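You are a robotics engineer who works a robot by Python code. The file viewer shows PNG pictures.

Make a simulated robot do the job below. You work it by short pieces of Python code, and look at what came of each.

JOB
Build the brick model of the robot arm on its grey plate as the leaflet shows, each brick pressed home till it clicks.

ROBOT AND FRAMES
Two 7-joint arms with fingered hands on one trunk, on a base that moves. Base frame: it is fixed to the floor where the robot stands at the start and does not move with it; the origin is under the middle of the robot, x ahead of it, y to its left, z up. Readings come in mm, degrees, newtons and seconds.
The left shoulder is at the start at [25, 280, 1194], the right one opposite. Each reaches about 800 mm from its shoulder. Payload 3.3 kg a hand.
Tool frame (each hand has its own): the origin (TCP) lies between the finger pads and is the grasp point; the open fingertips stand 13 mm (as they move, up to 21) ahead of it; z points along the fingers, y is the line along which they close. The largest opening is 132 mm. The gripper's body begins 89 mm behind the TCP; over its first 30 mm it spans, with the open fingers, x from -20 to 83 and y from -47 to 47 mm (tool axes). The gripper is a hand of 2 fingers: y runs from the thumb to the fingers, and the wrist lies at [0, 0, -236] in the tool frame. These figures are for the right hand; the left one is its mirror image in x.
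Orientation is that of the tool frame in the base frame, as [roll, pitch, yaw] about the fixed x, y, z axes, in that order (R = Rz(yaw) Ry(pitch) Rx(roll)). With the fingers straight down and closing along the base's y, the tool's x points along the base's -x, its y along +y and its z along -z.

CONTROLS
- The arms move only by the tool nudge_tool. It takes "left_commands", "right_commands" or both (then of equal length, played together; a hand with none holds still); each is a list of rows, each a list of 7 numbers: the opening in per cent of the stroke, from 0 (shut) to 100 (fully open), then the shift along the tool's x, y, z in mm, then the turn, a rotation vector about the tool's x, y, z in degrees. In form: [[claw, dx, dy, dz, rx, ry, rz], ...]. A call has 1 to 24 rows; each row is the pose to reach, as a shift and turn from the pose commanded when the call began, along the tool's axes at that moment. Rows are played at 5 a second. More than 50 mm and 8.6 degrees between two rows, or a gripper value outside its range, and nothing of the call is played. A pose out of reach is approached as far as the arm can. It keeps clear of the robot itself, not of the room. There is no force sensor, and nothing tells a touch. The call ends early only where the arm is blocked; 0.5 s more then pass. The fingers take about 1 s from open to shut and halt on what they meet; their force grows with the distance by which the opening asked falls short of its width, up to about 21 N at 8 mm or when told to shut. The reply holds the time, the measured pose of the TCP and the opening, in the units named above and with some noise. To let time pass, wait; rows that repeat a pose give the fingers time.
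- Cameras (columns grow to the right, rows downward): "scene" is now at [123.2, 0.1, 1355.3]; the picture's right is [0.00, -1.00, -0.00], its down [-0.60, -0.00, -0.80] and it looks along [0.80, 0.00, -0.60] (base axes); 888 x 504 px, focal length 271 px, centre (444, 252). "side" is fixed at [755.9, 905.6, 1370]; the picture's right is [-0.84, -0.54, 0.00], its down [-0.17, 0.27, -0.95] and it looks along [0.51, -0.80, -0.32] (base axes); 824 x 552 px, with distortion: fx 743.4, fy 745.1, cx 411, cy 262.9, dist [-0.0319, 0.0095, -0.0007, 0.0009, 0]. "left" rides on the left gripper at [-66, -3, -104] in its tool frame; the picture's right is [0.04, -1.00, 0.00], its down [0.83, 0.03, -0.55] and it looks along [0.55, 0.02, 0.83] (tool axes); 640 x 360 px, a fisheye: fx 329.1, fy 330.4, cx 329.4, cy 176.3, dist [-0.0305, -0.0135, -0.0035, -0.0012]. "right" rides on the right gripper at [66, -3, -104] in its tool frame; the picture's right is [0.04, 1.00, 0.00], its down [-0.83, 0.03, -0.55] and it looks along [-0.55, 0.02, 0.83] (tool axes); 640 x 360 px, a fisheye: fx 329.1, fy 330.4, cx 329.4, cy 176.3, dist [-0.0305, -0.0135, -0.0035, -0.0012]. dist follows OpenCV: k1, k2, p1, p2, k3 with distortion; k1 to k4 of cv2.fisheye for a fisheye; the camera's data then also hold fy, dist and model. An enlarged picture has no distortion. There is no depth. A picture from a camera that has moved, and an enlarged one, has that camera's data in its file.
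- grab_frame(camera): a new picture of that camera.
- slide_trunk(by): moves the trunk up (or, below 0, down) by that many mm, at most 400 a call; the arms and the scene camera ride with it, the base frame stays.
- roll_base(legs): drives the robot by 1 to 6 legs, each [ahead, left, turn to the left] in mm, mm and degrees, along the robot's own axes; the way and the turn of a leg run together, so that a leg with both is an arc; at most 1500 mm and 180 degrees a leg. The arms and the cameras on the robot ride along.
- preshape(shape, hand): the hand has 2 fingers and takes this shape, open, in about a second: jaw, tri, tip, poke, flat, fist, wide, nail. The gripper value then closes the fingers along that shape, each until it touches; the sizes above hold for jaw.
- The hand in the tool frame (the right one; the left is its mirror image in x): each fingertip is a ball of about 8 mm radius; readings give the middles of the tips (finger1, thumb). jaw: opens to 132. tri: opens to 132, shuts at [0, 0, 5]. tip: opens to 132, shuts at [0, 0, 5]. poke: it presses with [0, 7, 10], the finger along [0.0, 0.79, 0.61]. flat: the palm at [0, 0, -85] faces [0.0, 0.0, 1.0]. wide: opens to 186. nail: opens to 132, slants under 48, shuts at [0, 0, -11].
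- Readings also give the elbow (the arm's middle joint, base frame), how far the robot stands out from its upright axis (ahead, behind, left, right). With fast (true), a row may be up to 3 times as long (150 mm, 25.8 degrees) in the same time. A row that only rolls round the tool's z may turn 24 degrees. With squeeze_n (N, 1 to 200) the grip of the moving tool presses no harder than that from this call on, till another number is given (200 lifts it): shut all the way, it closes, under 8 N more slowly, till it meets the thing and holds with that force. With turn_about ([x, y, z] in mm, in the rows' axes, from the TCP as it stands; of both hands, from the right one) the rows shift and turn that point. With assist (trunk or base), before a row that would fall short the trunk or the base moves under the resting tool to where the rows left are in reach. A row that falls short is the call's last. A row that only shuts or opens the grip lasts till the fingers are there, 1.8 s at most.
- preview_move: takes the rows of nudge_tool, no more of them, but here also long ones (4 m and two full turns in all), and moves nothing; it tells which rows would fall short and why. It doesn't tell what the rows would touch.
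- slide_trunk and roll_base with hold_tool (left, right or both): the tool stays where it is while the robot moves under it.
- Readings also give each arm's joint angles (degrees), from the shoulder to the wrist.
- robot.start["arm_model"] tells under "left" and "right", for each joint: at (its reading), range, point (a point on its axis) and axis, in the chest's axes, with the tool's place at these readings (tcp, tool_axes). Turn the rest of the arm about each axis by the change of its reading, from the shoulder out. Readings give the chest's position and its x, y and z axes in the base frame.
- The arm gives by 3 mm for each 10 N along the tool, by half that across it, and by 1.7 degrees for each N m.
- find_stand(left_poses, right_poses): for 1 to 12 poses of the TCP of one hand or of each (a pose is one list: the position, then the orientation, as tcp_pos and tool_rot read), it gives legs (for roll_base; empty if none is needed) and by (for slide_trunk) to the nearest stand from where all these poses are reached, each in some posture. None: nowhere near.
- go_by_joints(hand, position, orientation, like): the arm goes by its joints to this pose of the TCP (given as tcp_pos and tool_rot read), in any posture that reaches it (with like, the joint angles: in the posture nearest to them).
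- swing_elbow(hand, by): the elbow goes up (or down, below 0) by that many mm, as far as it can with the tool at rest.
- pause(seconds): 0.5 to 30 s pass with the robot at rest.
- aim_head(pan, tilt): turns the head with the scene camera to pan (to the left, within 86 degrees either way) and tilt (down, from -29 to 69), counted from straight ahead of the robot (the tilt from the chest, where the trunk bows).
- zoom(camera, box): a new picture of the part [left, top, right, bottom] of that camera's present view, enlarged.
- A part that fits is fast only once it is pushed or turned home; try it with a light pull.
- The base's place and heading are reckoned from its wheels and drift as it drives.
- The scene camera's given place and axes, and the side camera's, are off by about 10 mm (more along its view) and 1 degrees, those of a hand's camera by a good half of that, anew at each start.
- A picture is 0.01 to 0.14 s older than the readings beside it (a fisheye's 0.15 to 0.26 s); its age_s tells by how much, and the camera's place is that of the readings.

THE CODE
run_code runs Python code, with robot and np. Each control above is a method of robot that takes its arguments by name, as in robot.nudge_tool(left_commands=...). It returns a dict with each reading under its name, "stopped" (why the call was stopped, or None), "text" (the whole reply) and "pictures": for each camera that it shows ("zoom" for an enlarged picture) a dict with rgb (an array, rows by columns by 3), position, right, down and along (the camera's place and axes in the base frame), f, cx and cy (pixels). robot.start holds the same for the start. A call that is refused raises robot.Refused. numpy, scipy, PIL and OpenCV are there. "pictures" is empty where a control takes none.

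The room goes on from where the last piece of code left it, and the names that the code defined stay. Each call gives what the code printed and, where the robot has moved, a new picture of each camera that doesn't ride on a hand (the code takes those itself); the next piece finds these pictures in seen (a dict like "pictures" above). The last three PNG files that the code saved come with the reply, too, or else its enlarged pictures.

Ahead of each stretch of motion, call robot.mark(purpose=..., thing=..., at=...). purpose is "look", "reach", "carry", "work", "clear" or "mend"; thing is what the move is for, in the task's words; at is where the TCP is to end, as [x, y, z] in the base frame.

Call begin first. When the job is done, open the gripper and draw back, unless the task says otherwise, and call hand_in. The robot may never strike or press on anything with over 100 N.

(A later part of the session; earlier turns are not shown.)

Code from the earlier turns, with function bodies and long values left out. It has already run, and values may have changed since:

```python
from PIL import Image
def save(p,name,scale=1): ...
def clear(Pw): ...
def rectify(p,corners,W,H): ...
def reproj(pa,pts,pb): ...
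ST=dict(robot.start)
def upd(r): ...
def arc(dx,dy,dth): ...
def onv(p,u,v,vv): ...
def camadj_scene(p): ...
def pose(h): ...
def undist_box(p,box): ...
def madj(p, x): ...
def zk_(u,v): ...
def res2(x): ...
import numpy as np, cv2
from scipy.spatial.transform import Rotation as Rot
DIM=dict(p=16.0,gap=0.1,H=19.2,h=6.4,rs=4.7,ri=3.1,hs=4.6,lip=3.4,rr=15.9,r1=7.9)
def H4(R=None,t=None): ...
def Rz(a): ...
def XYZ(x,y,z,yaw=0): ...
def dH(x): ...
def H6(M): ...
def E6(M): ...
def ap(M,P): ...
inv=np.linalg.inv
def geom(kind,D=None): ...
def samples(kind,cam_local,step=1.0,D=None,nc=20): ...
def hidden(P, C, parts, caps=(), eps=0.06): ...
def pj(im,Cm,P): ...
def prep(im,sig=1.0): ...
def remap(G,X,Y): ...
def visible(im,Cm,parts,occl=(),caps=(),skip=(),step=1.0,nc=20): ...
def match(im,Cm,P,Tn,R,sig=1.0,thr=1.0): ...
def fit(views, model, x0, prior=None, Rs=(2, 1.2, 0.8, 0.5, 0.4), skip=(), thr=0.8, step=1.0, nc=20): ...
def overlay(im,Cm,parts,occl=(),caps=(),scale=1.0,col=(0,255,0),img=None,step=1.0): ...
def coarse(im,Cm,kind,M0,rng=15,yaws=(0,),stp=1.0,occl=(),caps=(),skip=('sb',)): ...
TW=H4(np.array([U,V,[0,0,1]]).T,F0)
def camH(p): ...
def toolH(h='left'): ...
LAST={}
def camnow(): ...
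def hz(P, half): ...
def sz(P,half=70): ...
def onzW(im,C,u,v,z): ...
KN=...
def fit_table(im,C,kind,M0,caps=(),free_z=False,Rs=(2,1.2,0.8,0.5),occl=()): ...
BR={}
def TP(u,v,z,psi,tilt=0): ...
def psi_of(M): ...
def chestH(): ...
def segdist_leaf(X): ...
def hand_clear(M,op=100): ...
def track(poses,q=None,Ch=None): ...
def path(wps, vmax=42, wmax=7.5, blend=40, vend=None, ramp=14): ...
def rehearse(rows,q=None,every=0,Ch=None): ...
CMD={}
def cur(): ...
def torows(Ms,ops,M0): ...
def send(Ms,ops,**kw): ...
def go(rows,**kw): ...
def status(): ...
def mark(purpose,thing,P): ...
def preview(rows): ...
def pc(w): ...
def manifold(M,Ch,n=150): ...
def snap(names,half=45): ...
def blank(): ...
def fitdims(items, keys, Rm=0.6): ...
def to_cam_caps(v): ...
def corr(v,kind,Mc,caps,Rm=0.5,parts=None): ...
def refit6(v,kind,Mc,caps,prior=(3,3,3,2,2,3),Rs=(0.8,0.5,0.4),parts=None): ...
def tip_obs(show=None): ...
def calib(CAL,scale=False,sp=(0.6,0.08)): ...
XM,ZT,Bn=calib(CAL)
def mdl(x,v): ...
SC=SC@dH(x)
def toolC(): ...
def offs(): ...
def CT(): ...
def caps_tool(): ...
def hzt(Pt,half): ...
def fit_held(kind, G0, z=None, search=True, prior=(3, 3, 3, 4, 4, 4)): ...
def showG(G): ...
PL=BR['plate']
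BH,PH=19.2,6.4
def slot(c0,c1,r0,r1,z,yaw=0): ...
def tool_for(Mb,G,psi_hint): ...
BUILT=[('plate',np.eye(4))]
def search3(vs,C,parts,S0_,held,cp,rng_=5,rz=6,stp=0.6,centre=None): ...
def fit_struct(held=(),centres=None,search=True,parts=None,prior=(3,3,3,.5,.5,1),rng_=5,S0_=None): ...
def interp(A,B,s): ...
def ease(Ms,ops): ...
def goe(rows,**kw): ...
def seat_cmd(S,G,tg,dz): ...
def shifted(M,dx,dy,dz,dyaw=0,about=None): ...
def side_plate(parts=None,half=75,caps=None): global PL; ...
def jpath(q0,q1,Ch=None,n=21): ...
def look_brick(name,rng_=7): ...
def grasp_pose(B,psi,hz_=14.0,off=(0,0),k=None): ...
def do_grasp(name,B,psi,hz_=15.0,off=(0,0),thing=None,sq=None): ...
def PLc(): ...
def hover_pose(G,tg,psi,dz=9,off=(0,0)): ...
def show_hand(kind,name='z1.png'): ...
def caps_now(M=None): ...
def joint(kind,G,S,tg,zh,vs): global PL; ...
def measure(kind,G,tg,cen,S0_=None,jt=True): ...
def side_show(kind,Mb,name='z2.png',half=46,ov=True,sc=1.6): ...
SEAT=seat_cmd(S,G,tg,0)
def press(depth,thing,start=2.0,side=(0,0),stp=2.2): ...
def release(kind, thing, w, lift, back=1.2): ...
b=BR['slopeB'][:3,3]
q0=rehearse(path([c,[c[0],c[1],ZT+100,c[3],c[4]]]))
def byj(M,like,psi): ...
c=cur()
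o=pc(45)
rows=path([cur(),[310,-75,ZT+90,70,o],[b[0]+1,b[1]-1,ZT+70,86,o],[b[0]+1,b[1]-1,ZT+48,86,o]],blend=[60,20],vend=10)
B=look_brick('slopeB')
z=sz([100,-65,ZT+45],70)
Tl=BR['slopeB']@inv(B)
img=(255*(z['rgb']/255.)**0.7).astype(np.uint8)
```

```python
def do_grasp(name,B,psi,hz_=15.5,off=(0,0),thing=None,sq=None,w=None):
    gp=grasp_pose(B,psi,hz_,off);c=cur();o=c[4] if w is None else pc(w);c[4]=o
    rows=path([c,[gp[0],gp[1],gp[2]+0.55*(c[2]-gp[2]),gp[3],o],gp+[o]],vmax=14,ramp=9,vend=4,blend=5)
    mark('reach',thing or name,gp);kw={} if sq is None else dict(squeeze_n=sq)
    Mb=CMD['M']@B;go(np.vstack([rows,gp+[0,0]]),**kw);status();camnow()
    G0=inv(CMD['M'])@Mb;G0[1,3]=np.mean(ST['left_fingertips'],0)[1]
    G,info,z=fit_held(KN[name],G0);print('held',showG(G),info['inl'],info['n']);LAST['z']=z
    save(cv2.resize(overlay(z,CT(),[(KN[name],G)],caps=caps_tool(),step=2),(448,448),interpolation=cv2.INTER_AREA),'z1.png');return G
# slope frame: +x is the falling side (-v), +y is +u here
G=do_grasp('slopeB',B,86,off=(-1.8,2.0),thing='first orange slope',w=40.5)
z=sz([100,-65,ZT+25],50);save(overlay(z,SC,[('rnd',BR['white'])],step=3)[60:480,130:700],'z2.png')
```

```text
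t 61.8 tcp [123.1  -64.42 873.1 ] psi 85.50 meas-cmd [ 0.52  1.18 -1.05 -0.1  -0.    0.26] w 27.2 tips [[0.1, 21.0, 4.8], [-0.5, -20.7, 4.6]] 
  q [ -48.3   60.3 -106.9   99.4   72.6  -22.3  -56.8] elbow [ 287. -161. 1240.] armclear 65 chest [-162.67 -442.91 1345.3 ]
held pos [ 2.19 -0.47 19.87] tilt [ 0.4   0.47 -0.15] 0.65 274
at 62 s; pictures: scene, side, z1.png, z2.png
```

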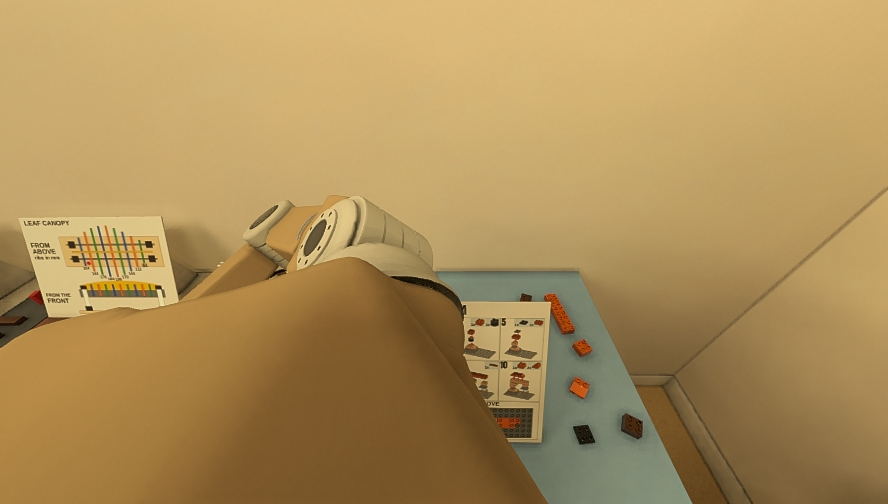

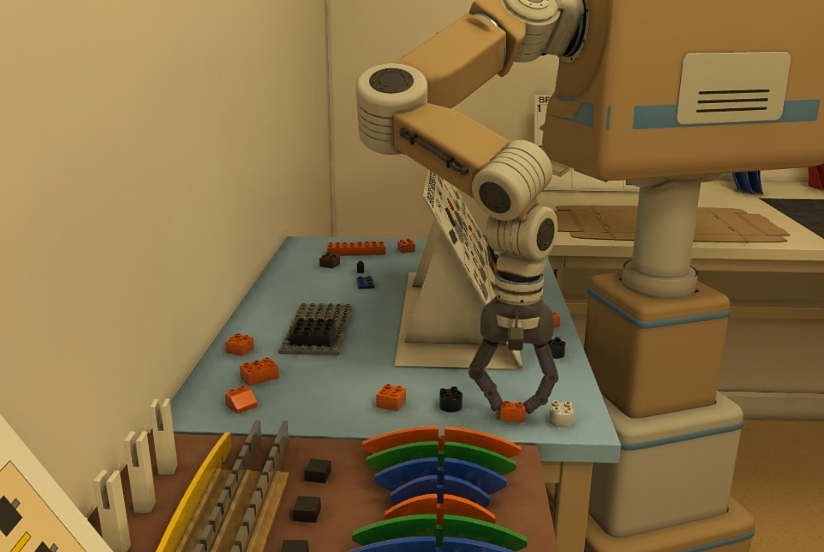

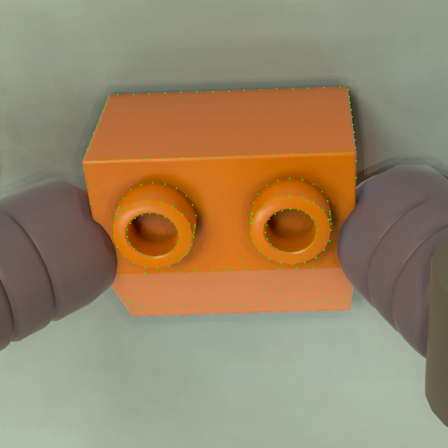

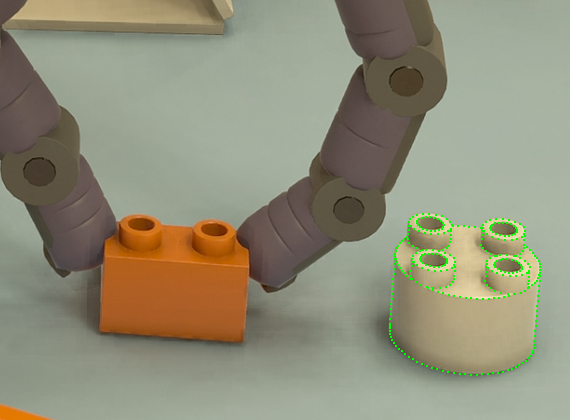

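```python
DIM['lip']=6.2
OFFC=np.array([1.0,-1.0,-1.5])
G,info,z=fit_held('slope',G,LAST['z']);print(showG(G),info['inl'])
tg0=slot(3,4,2,3,PH+BH,180);hv,tg=hover_pose(G,tg0,90,dz=10);assert np.allclose(tg,tg0);c=cur();print(np.round(hv,1))
rows=path([c,[c[0],c[1],ZT+75,c[3],0],[370,-85,ZT+90,88,0],[hv[0],hv[1],ZT+88,hv[3],0],hv],blend=[25,90,22],vend=7);rehearse(rows)
mark('carry','first orange slope',hv);goe(rows);status()
cen=[([48,0,20],50),([0,0,8],55)]
G,S=measure('slope',G,tg,cen);show_hand('slope');z=side_show('slope',inv(S)@G)
```

```text
pos [ 2.25 -0.48 19.53] tilt [ 0.37  0.99 -0.17] 0.74
[ 427.9 -296.5  906.5   90.5    0. ]
rows 16 ikerr 0.0 armclear 72 handclear 76 q [-40. 113. -58. 105.  10.   3.  -7.] elbow [ 391. -335. 1407.]
t 66.0 tcp [ 428.48 -296.5   905.4 ] psi 90.50 meas-cmd [ 0.05 -0.56  1.13 -0.3  -0.1  -0.04] w 27.1 tips [[0.1, 21.0, 4.8], [-0.5, -20.7, 4.6]] 
  q [-41.4 113.7 -58.7 105.2  12.2   2.8  -6.3] elbow [ 391. -342. 1409.] armclear 126 chest [-161.3  -444.36 1343.9 ]
held pos [ 2.22 -0.34 19.28] tilt [ 0.66  1.08 -0.14] 0.78 279 | struct 0.89 3272 by cmd [ 428.19 -331.96  852.16   -0.14    0.29   90.46] hand-only rel [ 1.1  -0.45  9.66]
  JOINT rel (plate axes) xyz [ 1.08 -0.44  9.62] tilt/yaw [-0.49  0.8   0.13] inl 0.85 dPL [-0.03 -0.1   0.   -0.  ]
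at 66 s; pictures: scene, side, z1.png, z2.png
```

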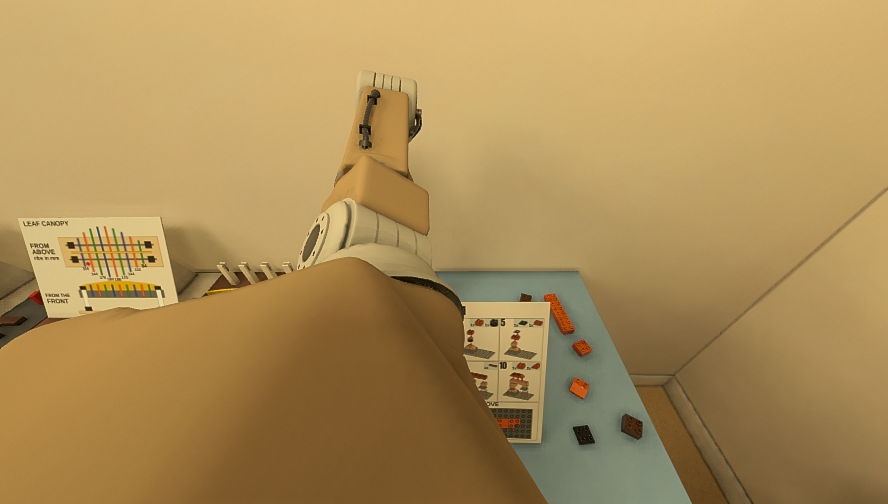

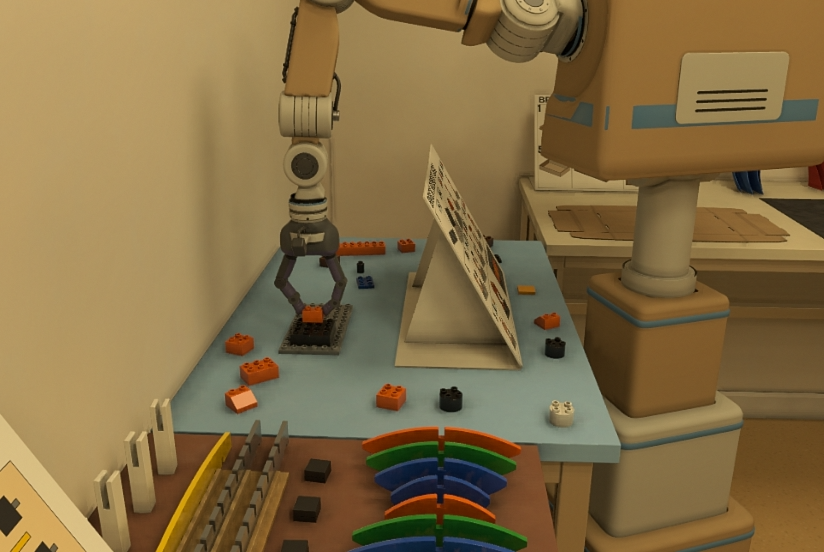

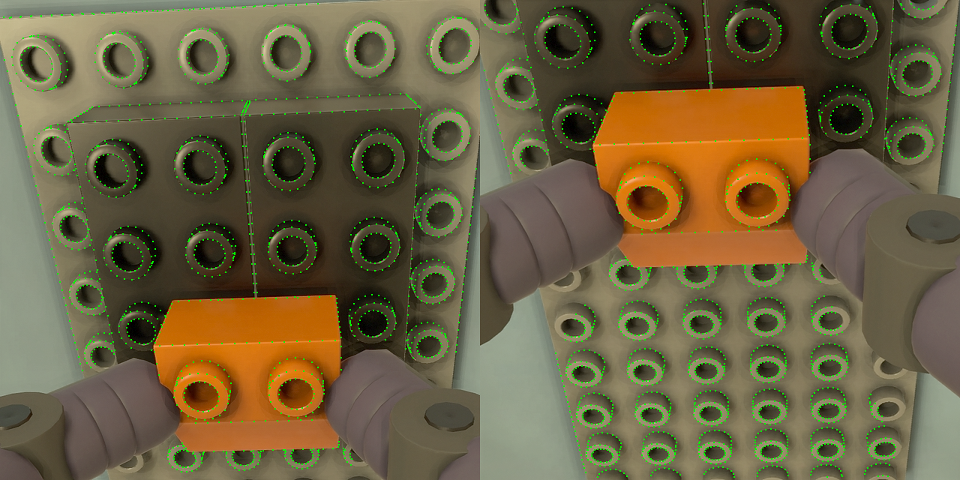

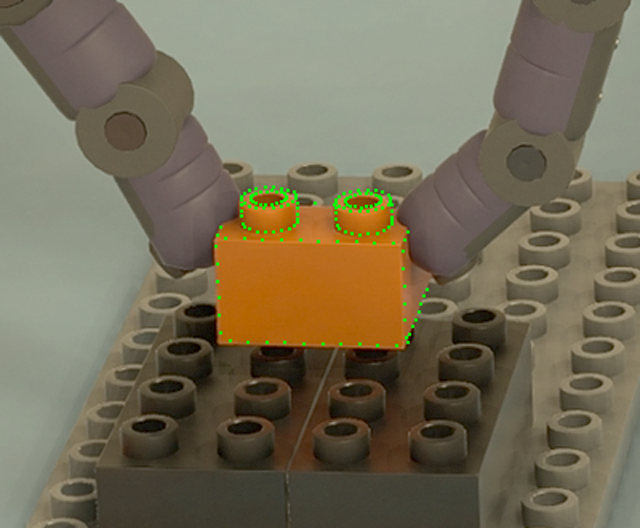

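```python
def relp(): 
    d=inv(S)@G;return d[:3,3]-tg[:3,3],np.degrees(Rot.from_matrix(d[:3,:3]@tg[:3,:3].T).as_rotvec())
def seat2(tilt=0.5):
    e,w=relp();Pc=CMD['M']@S;c=ap(CMD['M'],G[:3,3]);w=w*[tilt,tilt,1]
    return H4(None,c-Pc[:3,:3]@e)@H4(Rot.from_rotvec(np.radians(-Pc[:3,:3]@w)).as_matrix())@H4(None,-c)@CMD['M']
def land(thing,side=(0,0),to=3.1,tilt=0.5):
    global SEAT
    SEAT=seat2(tilt);z0=relp()[0][2];op=CMD['op']
    Ms=[shifted(SEAT,side[0]*k,side[1]*k,d) for k,d in(((1,max(7,z0-2)),(0.2,6.2)) if any(side) else((0,max(6.3,z0-2.5)),))]+[shifted(SEAT,0,0,d) for d in(5.2,4.2,to)]
    mark('carry',thing,Ms[-1][:3,3]);send(*ease(Ms,[op]*len(Ms)));status()
def centred(tol=0.35):
    e,w=relp();return np.hypot(*e[:2])<tol and abs(w[2])<0.8 and e[2]<4.15
land('first orange slope');G,S=measure('slope',G,tg,cen)
if centred():
    press(6,'first orange slope');G,S=measure('slope',G,tg,cen)
z=side_show('slope',tg)
```

```text
t 67.5 tcp [ 428.07 -299.71  901.6 ] psi 90.50 meas-cmd [ 1.98 -0.45 -1.59 -0.26  0.3  -0.18] w 27.5 tips [[0.1, 21.0, 4.8], [-0.1, -19.2, 4.3]] 
  q [-42.7 113.9 -57.8 105.1  12.6   2.8  -5.9] elbow [ 391. -344. 1401.] armclear 125 chest [-162.18 -444.1  1340.9 ]
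held pos [ 2.13 -0.15 19.  ] tilt [ 0.23  0.6  -0.2 ] 0.78 272 | struct 0.89 3135 by cmd [ 427.92 -330.43  850.78    0.08   -0.15   90.34] hand-only rel [-1.21  0.1   4.56]
  JOINT rel (plate axes) xyz [-1.35  0.15  4.35] tilt/yaw [-0.04  0.43  0.12] inl 0.87 dPL [ 0.01 -0.01 -0.01 -0.02]
at 68 s; pictures: scene, side, z2.png
```

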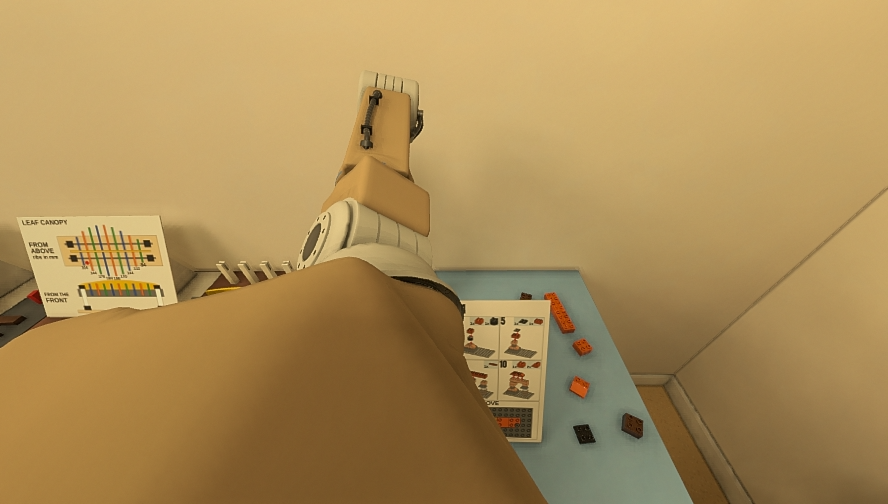

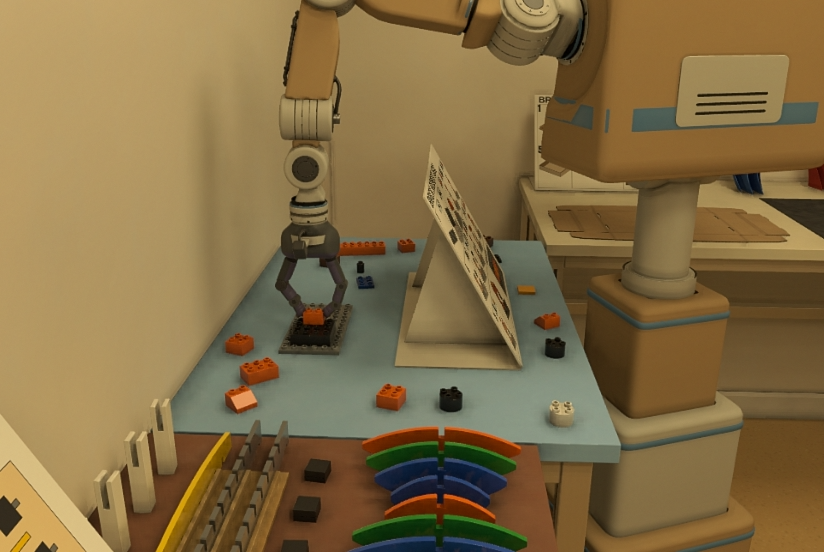

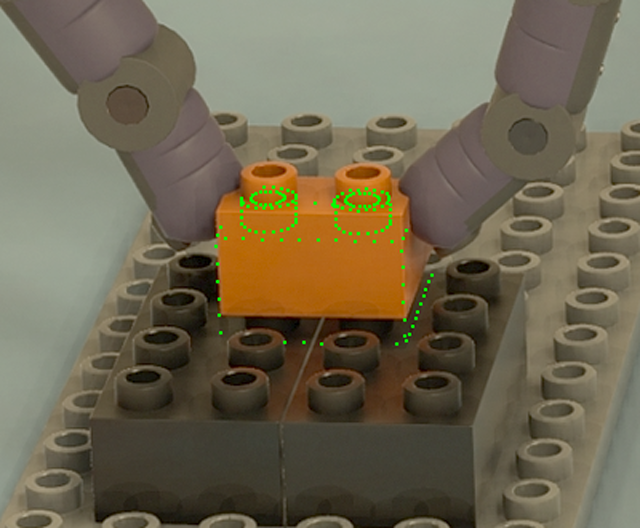

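```python
def recentre(thing,gain=1.0,to=3.1):
    global SEAT
    e,w=relp();c=ap(SEAT,G[:3,3]);old=SEAT;SEAT=shifted(SEAT,-gain*e[0],-gain*e[1],0,-w[2]*0.8,about=c)
    Ms=[shifted(interp(old,SEAT,0.4),0,0,4.9),shifted(SEAT,0,0,4.7),shifted(SEAT,0,0,to)]
    mark('work',thing,Ms[-1][:3,3]);send(*ease(Ms,[CMD['op']]*len(Ms)));status()
recentre('first orange slope');G,S=measure('slope',G,tg,cen)
if centred():
    press(6,'first orange slope');G,S=measure('slope',G,tg,cen)
z=side_show('slope',tg)
```

```text
t 68.8 tcp [ 426.81 -297.86  900.  ] psi 90.00 meas-cmd [ 1.49  0.94  0.02 -0.16  0.2   0.23] w 27.5 tips [[0.1, 21.0, 4.8], [0.3, -21.5, 4.0]] 
  q [-42.7 113.8 -58.  105.   12.7   2.9  -6.4] elbow [ 391. -344. 1400.] armclear 125 chest [-161.69 -444.03 1340.9 ]
held pos [ 2.33 -0.35 19.19] tilt [ 0.65  1.31 -0.25] 0.78 280 | struct 0.89 3233 by cmd [ 428.32 -330.43  851.32   -0.01   -0.04   90.55] hand-only rel [-0.12 -0.01  3.88]
  JOINT rel (plate axes) xyz [-0.24  0.02  3.7 ] tilt/yaw [-0.35  1.02 -0.08] inl 0.87 dPL [ 0.23  0.29 -0.18 -0.02]
t 70.5 tcp [ 427.13 -296.66  895.5 ] psi 90.00 meas-cmd [ 0.26  0.63 -4.57 -0.16  0.2   0.23] w 28.0 tips [[0.1, 20.7, 3.5], [0.4, -20.3, 4.1]] 
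  q [-43.2 112.6 -56.6 103.7  11.6   3.1  -6.7] elbow [ 391. -344. 1395.] armclear 126 chest [-162.7  -445.64 1340.8 ]
held pos [ 2.27 -0.03 17.69] tilt [ 0.24  1.16 -0.28] 0.78 277 | struct 0.89 3191 by cmd [ 427.9  -330.44  847.03    0.02   -0.02   90.53] hand-only rel [-0.06 -0.09  0.59]
  JOINT rel (plate axes) xyz [-0.26 -0.04  0.31] tilt/yaw [-0.03  0.9  -0.05] inl 0.86 dPL [-0.07  0.21  0.02 -0.01]
at 71 s; pictures: scene, side, z2.png
```

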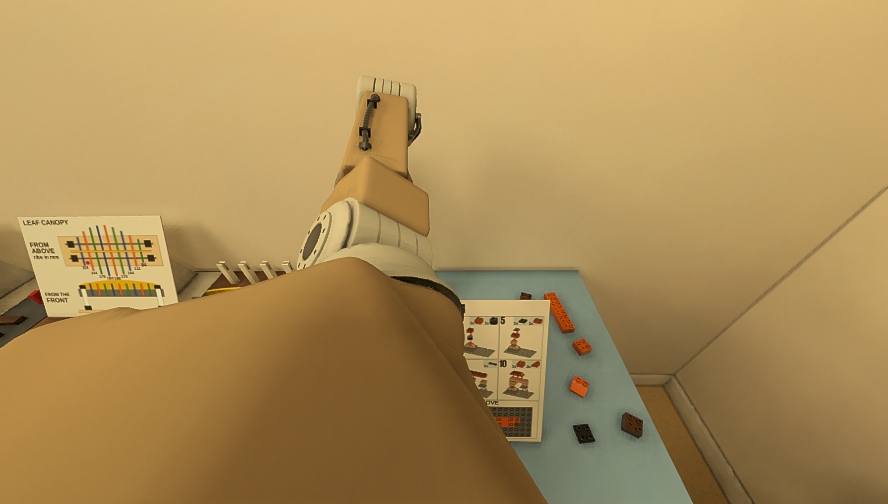

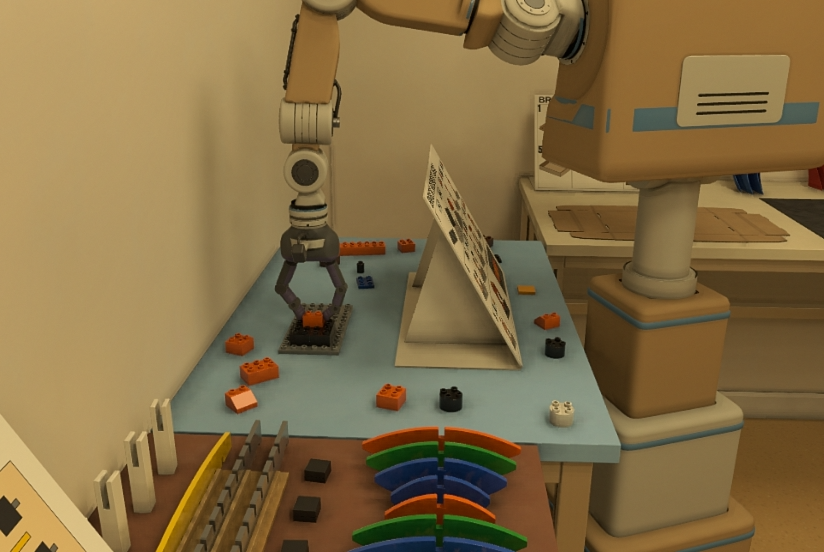

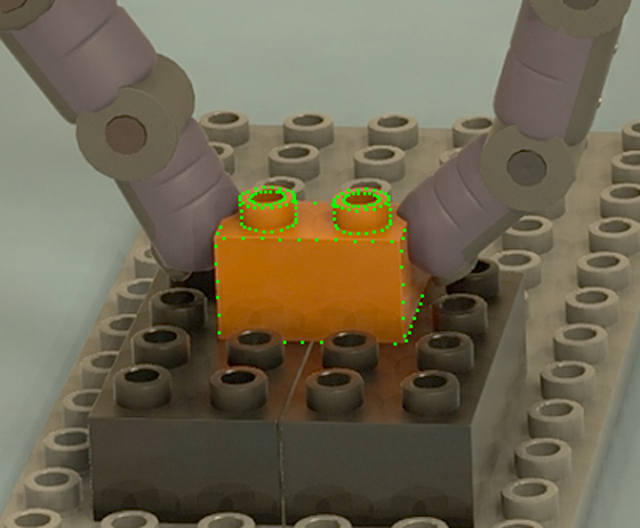

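```python
DIM['sx']=0.0
zh=LAST['z'];cp=caps_tool();zsd=LAST['zsd'];cw=[(ap(PL@inv(S),a),ap(PL@inv(S),b_),r) for a,b_,r in cp]
for lip in (5.0,5.6,6.2,6.8):
  for sx in (-0.3,0,0.3):
    DIM.update(lip=lip,sx=sx);G1,info,_=fit_held('slope',G,zh,search=False);d=inv(S)@G1
    print(lip,sx,info['inl'],info['rms'],d[:3,3]-tg[:3,3],np.degrees(Rot.from_matrix(d[:3,:3]@tg[:3,:3].T).as_rotvec()))
DIM.update(lip=6.2,sx=0)
its=[];
for n in ('slopeA','slopeC'):
    z=sz(BR[n][:3,3]+[0,0,10],46);M,info=fit_table(z,SC,'slope',BR[n],Rs=(3,2,1.2,0.8,0.5));its.append((z,SC,'slope',M,()));print(n,E6(M),info['inl'])
print(fitdims(its,['lip','sx','H'],Rm=1.0)[0])
im1=overlay(zh,CT(),[('slope',S@tg)],caps=cp,step=1.5,col=(0,0,255));im2=overlay(its[0][0],SC,[('slope',its[0][3])],step=1.5,col=(0,0,255),scale=2)[230:870,500:1140]
save(np.hstack([im1,im2]),'z1.png')
```

```text
5.0 -0.3 0.7 0.45 [-0.46 -0.08  1.07] [-0.    2.14 -0.07]
5.0 0 0.62 0.49 [-0.57 -0.09  0.9 ] [-0.07  2.22 -0.05]
5.0 0.3 0.63 0.51 [-0.58 -0.1   0.89] [-0.1   2.22 -0.04]
5.6 -0.3 0.61 0.45 [-0.28 -0.08  0.82] [ 0.    1.49 -0.04]
5.6 0 0.73 0.58 [-0.37 -0.08  0.66] [-0.05  1.57 -0.05]
5.6 0.3 0.73 0.5 [-0.37 -0.09  0.68] [-0.08  1.55 -0.04]
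6.2 -0.3 0.71 0.47 [-0.06 -0.07  0.58] [ 0.01  0.8  -0.04]
6.2 0 0.78 0.45 [-0.06 -0.09  0.58] [-0.02  0.8  -0.02]
6.2 0.3 0.71 0.48 [-0.06 -0.08  0.55] [-0.03  0.78 -0.03]
6.8 -0.3 0.8 0.31 [-0.01 -0.06  0.16] [-0.05  0.21 -0.02]
6.8 0 0.79 0.31 [-0.   -0.08  0.17] [-0.07  0.2   0.  ]
6.8 0.3 0.81 0.36 [-0.02 -0.08  0.14] [-0.09  0.21  0.01]
slopeA [489.77 -71.06 852.9    0.     0.   135.41] 0.9
slopeC [  40.04 -372.39  853.      0.      0.    -61.48] 0.91
{'lip': np.float64(7.02), 'sx': np.float64(-0.037), 'H': np.float64(18.981)}
at 71 s; pictures: z1.png
```

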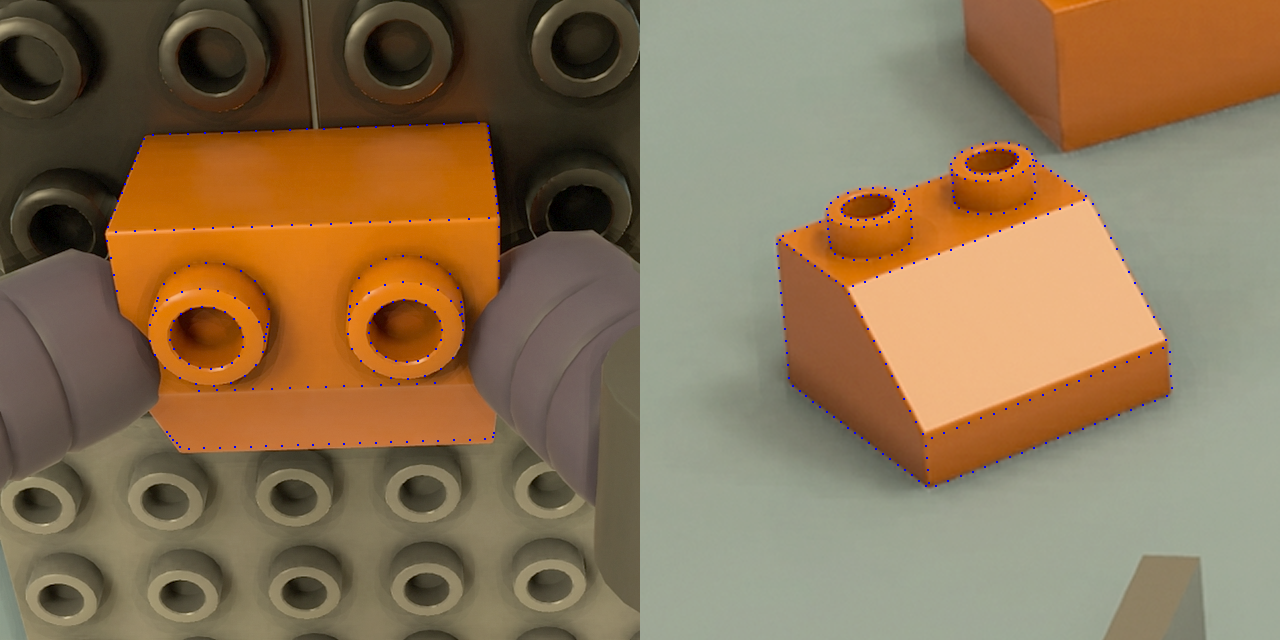

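```python
DIM.update(lip=7.0,sx=0.0)
def upd_off(): 
    global OFFC
    OFFC=(CMD['M']@S)[:3,3]-PL[:3,3]
OFFC=np.array([0.4,-1.0,-1.2])
release('slope','first orange slope',48,50);status()
b=BR['slopeA'][:3,3];c=cur();o=pc(48)
rows=path([c,[c[0],c[1],ZT+85,c[3],o],[b[0],b[1],ZT+70,135.4,o],[b[0],b[1],ZT+46,135.4,o]],blend=[14,20],vend=10);q=rehearse(rows,every=3)
r2=path([rows[-1],[b[0],b[1],ZT+18,135.4,o]]);rehearse(r2,q);preview(np.vstack([rows,r2]));blank()
```

```text
t 72.0 tcp [ 427.1 -296.3  895. ] psi 90.00 meas-cmd [-0.06  0.63  0.73 -0.16  0.2   0.23] w 49.5 tips [[0.0, 31.9, 5.4], [0.3, -33.0, 3.6]] 
  q [-43.1 112.6 -56.7 104.2  11.7   2.7  -6.8] elbow [ 394. -338. 1399.] armclear 126 chest [-159.78 -444.3  1341.2 ]
rows 10 ikerr 0.0 armclear 80 handclear 79 q [ -43.   75. -106.   27.   65.   21.   70.] elbow [ 341. -199. 1270.]
    [ 428. -296.  910.   90.] [-42. 116. -59. 107.  13.   2.  -6.] 0 127
    [ 449. -217.  933.  106.] [-35. 112. -80.  98.  27.  11.   6.] 0 121
    [ 480. -108.  925.  128.] [ -29.   94. -105.   66.   49.   21.   38.] 0 90
    [490. -71. 899. 135.] [ -43.   75. -106.   27.   65.   21.   70.] 0 80
rows 2 ikerr 0.0 armclear 78 handclear 79 q [-44.  68. -90.  19.  56.  32.  64.] elbow [ 322. -187. 1245.]
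preview: every row is in reach
at 72 s; pictures: scene, side
```

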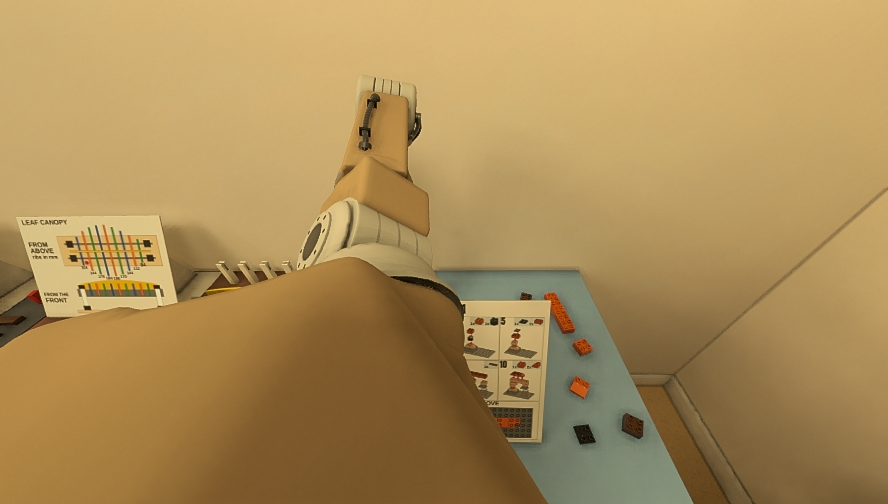

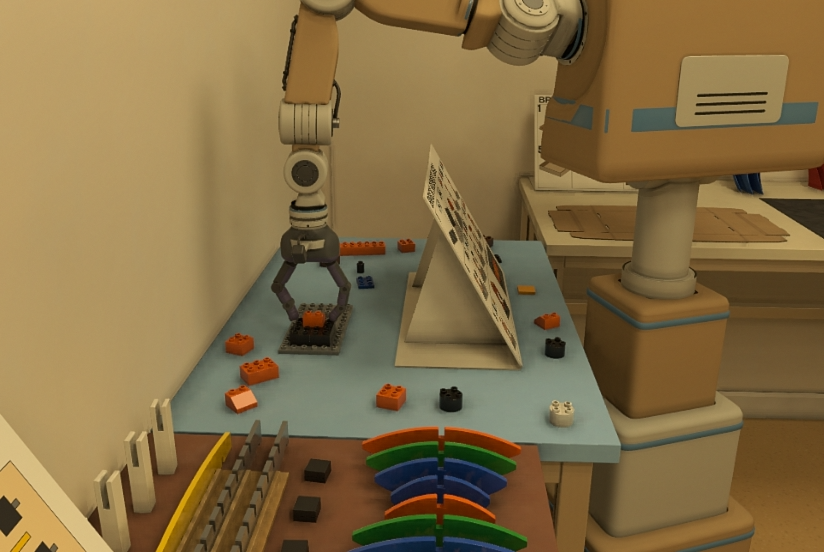

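```python
mark('reach','second orange slope',[b[0],b[1],ZT+20]);goe(rows);status();B=look_brick('slopeA')
G=do_grasp('slopeA',B,135.4,hz_=16,off=(-1.2,0),thing='second orange slope')
z=side_plate(caps=())
tg0=slot(1,2,2,3,PH+BH,0);hv,tg=hover_pose(G,tg0,90,dz=8.5,off=(3.2,0));assert np.allclose(tg,tg0);c=cur();print(np.round(hv,1))
rows=path([c,[c[0],c[1],ZT+80,c[3],0],[hv[0],hv[1],ZT+90,hv[3],0],hv],blend=[22,14],vend=7);rehearse(rows)
mark('carry','second orange slope',hv);goe(rows);status()
cen=[([60,0,20],45),([10,0,8],55)]
G,S=measure('slope',G,tg,cen);show_hand('slope');z=side_show('slope',inv(S)@G)
```

```text
t 75.0 tcp [491.4  -70.36 898.7 ] psi 135.30 meas-cmd [ 0.6  -1.69  0.2  -0.1  -0.2   0.1 ] w 50.0 tips [[0.0, 31.9, 5.4], [0.3, -33.0, 3.6]] 
  q [-47.6  72.4 -97.5  22.4  64.4  24.9  70.6] elbow [ 328. -192. 1265.] armclear 80 chest [-161.35 -443.42 1340.1 ]
slopeA inl 0.81 301 by cmd [489.73 -73.27 852.62  -0.1    0.4  135.42] stored [489.79 -71.14 852.9  135.31]
t 78.2 tcp [490.53 -73.77 872.5 ] psi 135.30 meas-cmd [-0.14 -0.24  1.13 -0.1  -0.2   0.12] w 27.0 tips [[-0.6, 21.4, 4.9], [-0.1, -20.4, 4.7]] 
  q [-44.6  69.  -91.2  19.8  57.4  31.6  65.4] elbow [ 318. -189. 1248.] armclear 80 chest [-161.4  -443.51 1340.1 ]
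held pos [-0.87  0.13 20.12] tilt [ 0.8   0.55 -0.01] 0.79 258
plate moved [ 0.04 -0.04 -0.  ] inl 0.87 now [ 427.96 -329.36  852.9     0.      0.     90.46]
[ 428.  -264.   905.9   90.4    0. ]
rows 12 ikerr 0.0 armclear 80 handclear 79 q [-20. 110. -76. 104.   6.   5. -14.] elbow [ 385. -296. 1407.]
t 82.0 tcp [ 427.12 -263.89  905.9 ] psi 90.30 meas-cmd [-0.15  0.84  0.02 -0.3  -0.1   0.15] w 26.7 tips [[-0.5, 20.2, 5.1], [-0.1, -20.4, 4.7]] 
  q [-26.8 110.5 -72.8 104.   10.8   4.5 -12.5] elbow [ 384. -309. 1407.] armclear 125 chest [-161.39 -443.28 1342.3 ]
held pos [-0.81 -0.05 19.98] tilt [ 0.8   0.89 -0.02] 0.77 257 | struct 0.87 3025 by cmd [ 428.95 -330.71  851.27    0.02    0.21   90.41] hand-only rel [3.36 0.47 9.31]
  JOINT rel (plate axes) xyz [3.38 0.48 9.35] tilt/yaw [-0.73  0.67  0.  ] inl 0.83 dPL [ 0.01 -0.08 -0.02 -0.01]
at 82 s; pictures: scene, side, z1.png, z2.png
```

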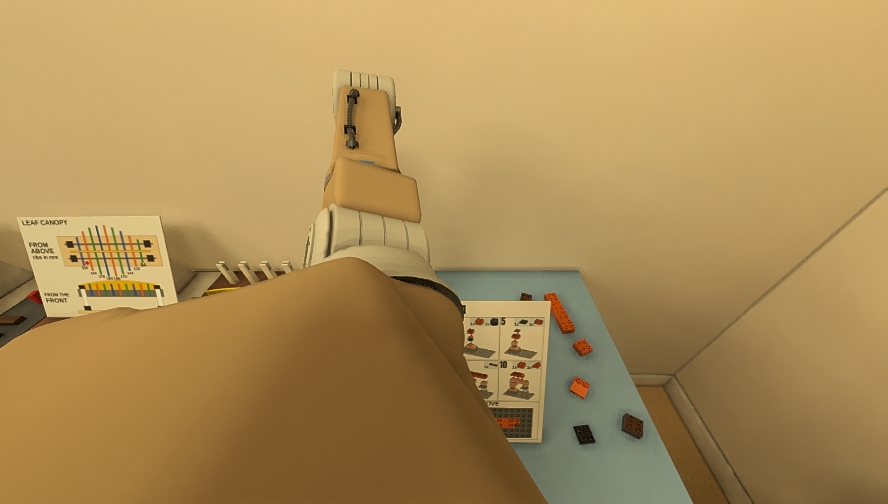

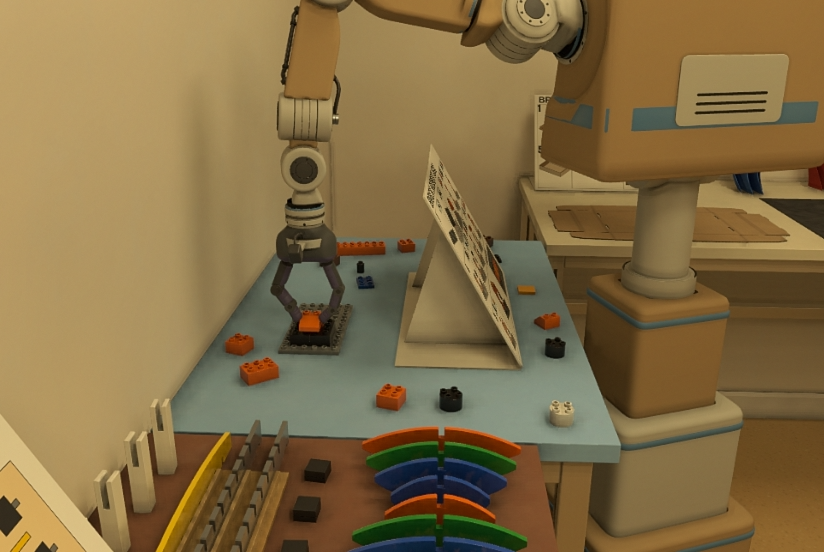

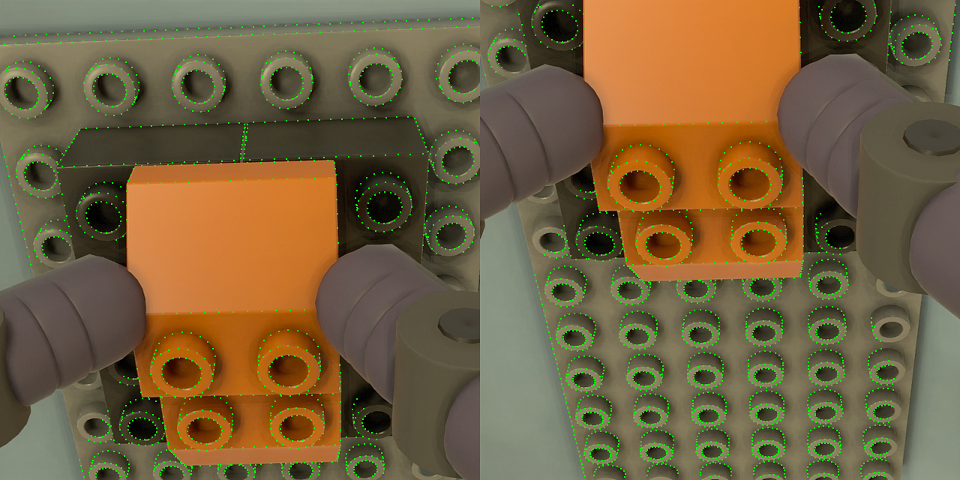

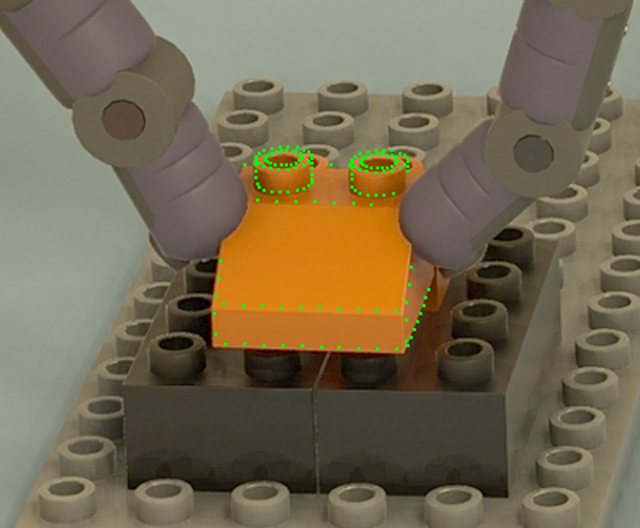

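```python
def finish(kind,thing,depth,side=(0,0),tries=2,tol=0.35,tilt=0.5):
    global G,S
    land(thing,side,tilt=tilt);G,S=measure(kind,G,tg,cen)
    for i in range(tries):
        e,w=relp()
        if centred(tol) or np.hypot(*e[:2])>2.5 or np.hypot(*w[:2])>3: break
        recentre(thing);G,S=measure(kind,G,tg,cen)
    if centred(tol):
        press(depth,thing);G,S=measure(kind,G,tg,cen)
    else: print('NOT PRESSED')
    side_show(kind,tg)
finish('slope','second orange slope',6,side=(0.9,0))
```

```text
t 83.6 tcp [ 427.74 -267.91  901.6 ] psi 90.30 meas-cmd [ 0.33  0.87 -1.91 -0.03  0.14  0.14] w 26.7 tips [[-0.5, 20.2, 5.1], [-0.1, -20.4, 4.7]] 
  q [-26.9 109.5 -71.2 103.1   9.1   4.6 -12.4] elbow [ 386. -308. 1404.] armclear 125 chest [-161.76 -443.53 1342.3 ]
held pos [-0.83  0.03 19.68] tilt [0.62 0.96 0.03] 0.83 258 | struct 0.88 3043 by cmd [ 428.62 -330.63  850.76    0.2    -0.01   90.31] hand-only rel [ 0.03 -0.07  3.63]
  JOINT rel (plate axes) xyz [-0.03 -0.03  3.51] tilt/yaw [-0.38  0.55  0.08] inl 0.86 dPL [ 0.31  0.19 -0.11  0.01]
t 85.3 tcp [ 429.37 -267.44  895.7 ] psi 90.20 meas-cmd [-0.14 -0.75 -5.12  0.07  0.13  0.24] w 28.0 tips [[-0.8, 21.1, 3.6], [-0.1, -20.4, 4.7]] 
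  q [-27.  108.4 -70.3 101.9   8.3   4.7 -12.7] elbow [ 387. -306. 1394.] armclear 125 chest [-163.94 -445.18 1341.1 ]
held pos [-0.83  0.25 18.44] tilt [-0.26  0.8   0.11] 0.82 258 | struct 0.88 3215 by cmd [ 428.47 -330.67  846.33    0.31    0.01   90.36] hand-only rel [ 0.03 -0.01  0.23]
  JOINT rel (plate axes) xyz [0.02 0.02 0.21] tilt/yaw [ 0.38  0.43 -0.07] inl 0.86 dPL [ 0.08  0.03 -0.   -0.  ]
at 85 s; pictures: scene, side, z2.png
```

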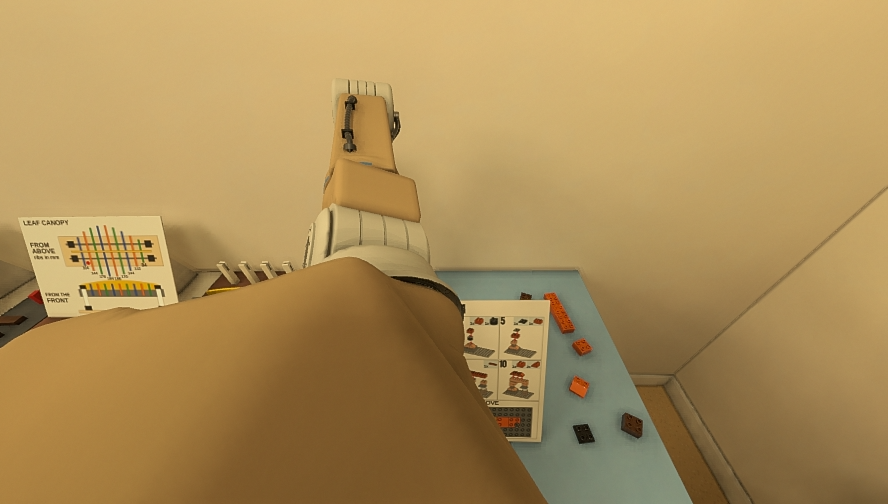

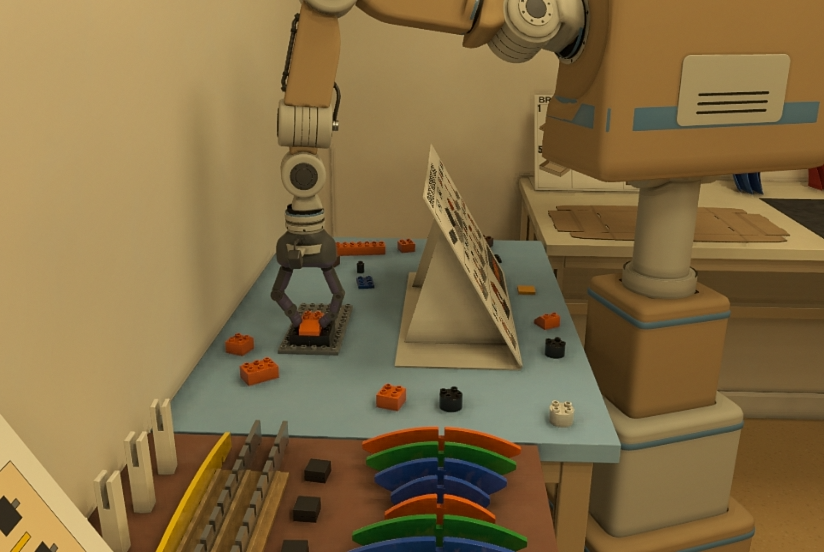

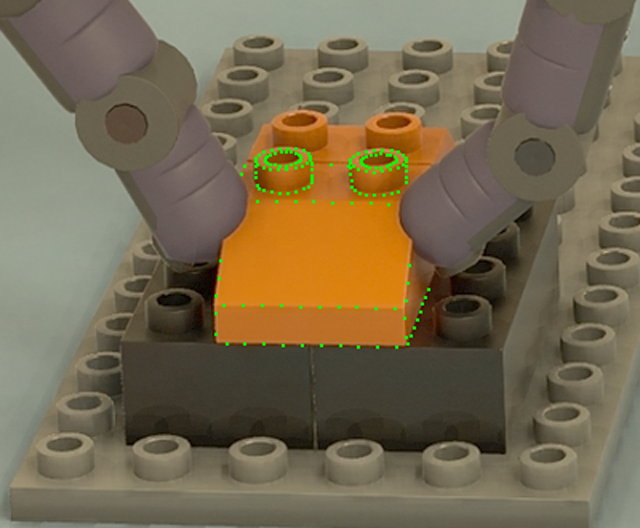

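```python
def ztop(): return max(m[2,3]+geom(k)['h']+4.6 for k,m in BUILT)
OFFC=np.array([0.4,-1.2,-1.6])
release('slope','second orange slope',48,50)
b=BR['brndA'][:3,3];c=cur();o=pc(48);ps=113
rows=path([c,[c[0],c[1],ZT+88,c[3],o],[370,-95,ZT+85,100,o],[b[0],b[1],ZT+72,ps,o],[b[0],b[1],ZT+46,ps,o]],blend=[14,80,20],vend=10);q=rehearse(rows)
rehearse(path([rows[-1],[b[0],b[1],ZT+18,ps,o]]),q)
mark('reach','black round brick',[b[0],b[1],ZT+20]);goe(rows);status();B=look_brick('brndA');z=side_plate(caps=())
save(overlay(z,SC,[(k,PL@m) for k,m in BUILT],step=3)[100:500,130:700],'z2.png')
```

```text
rows 12 ikerr 0.0 armclear 66 handclear 62 q [ -30.   76. -127.  108.   72.  -19.  -21.] elbow [ 347. -211. 1269.]
rows 2 ikerr 0.0 armclear 53 handclear 63 q [ -28.   73. -125.  103.   67.  -20.  -17.] elbow [ 341. -210. 1254.]
t 90.0 tcp [203.54 -85.9  900.  ] psi 113.10 meas-cmd [-0.99  0.74 -1.1  -0.3   0.   -0.1 ] w 46.5 tips [[-0.2, 32.3, 5.9], [0.3, -32.6, 4.8]] 
  q [ -37.1   76.1 -118.1  106.8   70.2  -17.1  -21.4] elbow [ 345. -209. 1277.] armclear 74 chest [-161.71 -442.64 1343.4 ]
brndA inl 0.88 352 by cmd [206.4  -86.33 850.84  -0.11  -0.11  22.9 ] stored [204.61 -86.52 852.9   23.03]
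plate moved [-0.01 -0.01 -0.01] inl 0.88 now [ 428.34 -329.23  852.9     0.      0.     90.32]
at 90 s; pictures: scene, side, z1.png, z2.png
```

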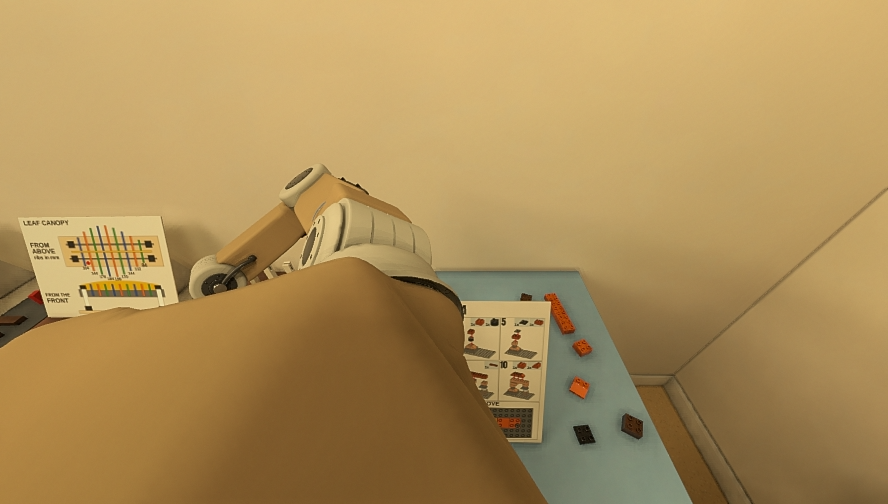

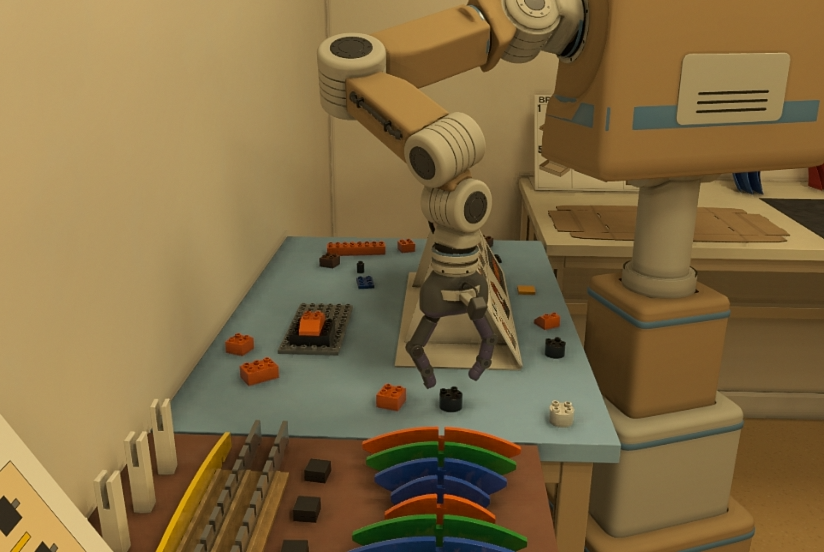

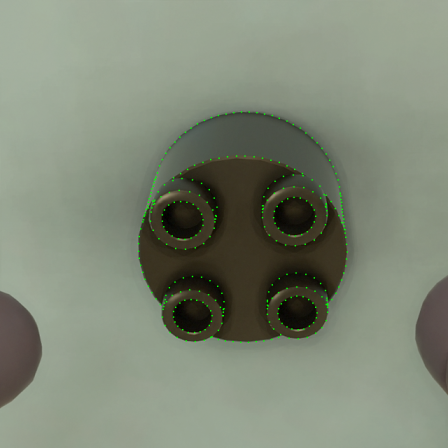

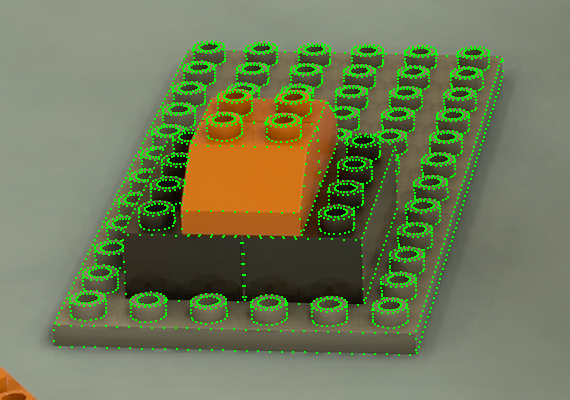

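```python
def carry_to(kind,thing,tg0,psi,vias=(),lift=None,off=(0,0),dz=8.5,exact=False,blend=None,ztr=None,show=True):
    global G,S,tg
    hv,tg=hover_pose(G,tg0,psi,dz=dz,off=off)
    if exact: assert np.allclose(tg,tg0)
    c=cur();zt=ztr or max(hv[2]+30,ZT+ztop()+G[2,3]+16);lift=lift or ZT+75
    w=[c,[c[0],c[1],lift,c[3],0]]+[list(v)+[0] for v in vias]+[[hv[0],hv[1],zt,hv[3],0],hv]
    rows=path(w,blend=blend or [25]+[80]*len(vias)+[16],vend=7);rehearse(rows)
    mark('carry',thing,hv);goe(rows);status();G,S=measure(kind,G,tg,cen)
    if show: show_hand(kind)
G=do_grasp('brndA',B,113,hz_=13.5,thing='black round brick');im=Image.open('z1.png').copy();im.save('z3.png')
cen=[([50,0,35],50),([5,0,8],55)]
carry_to('rnd','black round brick',slot(2,3,2,3,PH+2*BH),90,vias=[(375,-95,ZT+95,100)])
```

```text
t 92.6 tcp [205.67 -86.4  869.  ] psi 113.10 meas-cmd [-0.19  0.66  0.34 -0.3  -0.1  -0.2 ] w 26.9 tips [[-0.3, 22.0, 5.3], [-0.3, -19.5, 4.1]] 
  q [ -34.5   73.6 -115.8  101.7   64.8  -18.5  -17.2] elbow [ 338. -206. 1263.] armclear 58 chest [-161.71 -442.64 1343.4 ]
held pos [ 0.18  0.32 16.9 ] tilt [0.49 0.36 0.14] 0.84 311
rows 14 ikerr 0.0 armclear 66 handclear 62 q [-32. 115. -67. 107.  11.   4.  -9.] elbow [ 387. -326. 1420.]
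t 96.3 tcp [ 429.91 -282.06  922.7 ] psi 90.50 meas-cmd [-0.18 -1.12 -1.2  -0.1  -0.1  -0.04] w 26.8 tips [[-0.3, 22.0, 5.3], [-0.3, -19.5, 4.1]] 
  q [-33.8 115.1 -67.3 106.9  13.    4.   -8.8] elbow [ 387. -335. 1424.] armclear 128 chest [-161.62 -444.52 1344.3 ]
held pos [ 0.42  0.23 16.97] tilt [ 0.6   0.25 -0.09] 0.82 310 | struct 0.87 3034 by cmd [ 428.07 -330.75  851.35    0.25    0.36   90.27] hand-only rel [-0.25 -0.49  8.68]
  JOINT rel (plate axes) xyz [-0.29 -0.46  8.6 ] tilt/yaw [-0.81 -0.13  0.25] inl 0.84 dPL [-0.02  0.16 -0.01  0.06]
at 96 s; pictures: scene, side, z3.png, z1.png
```

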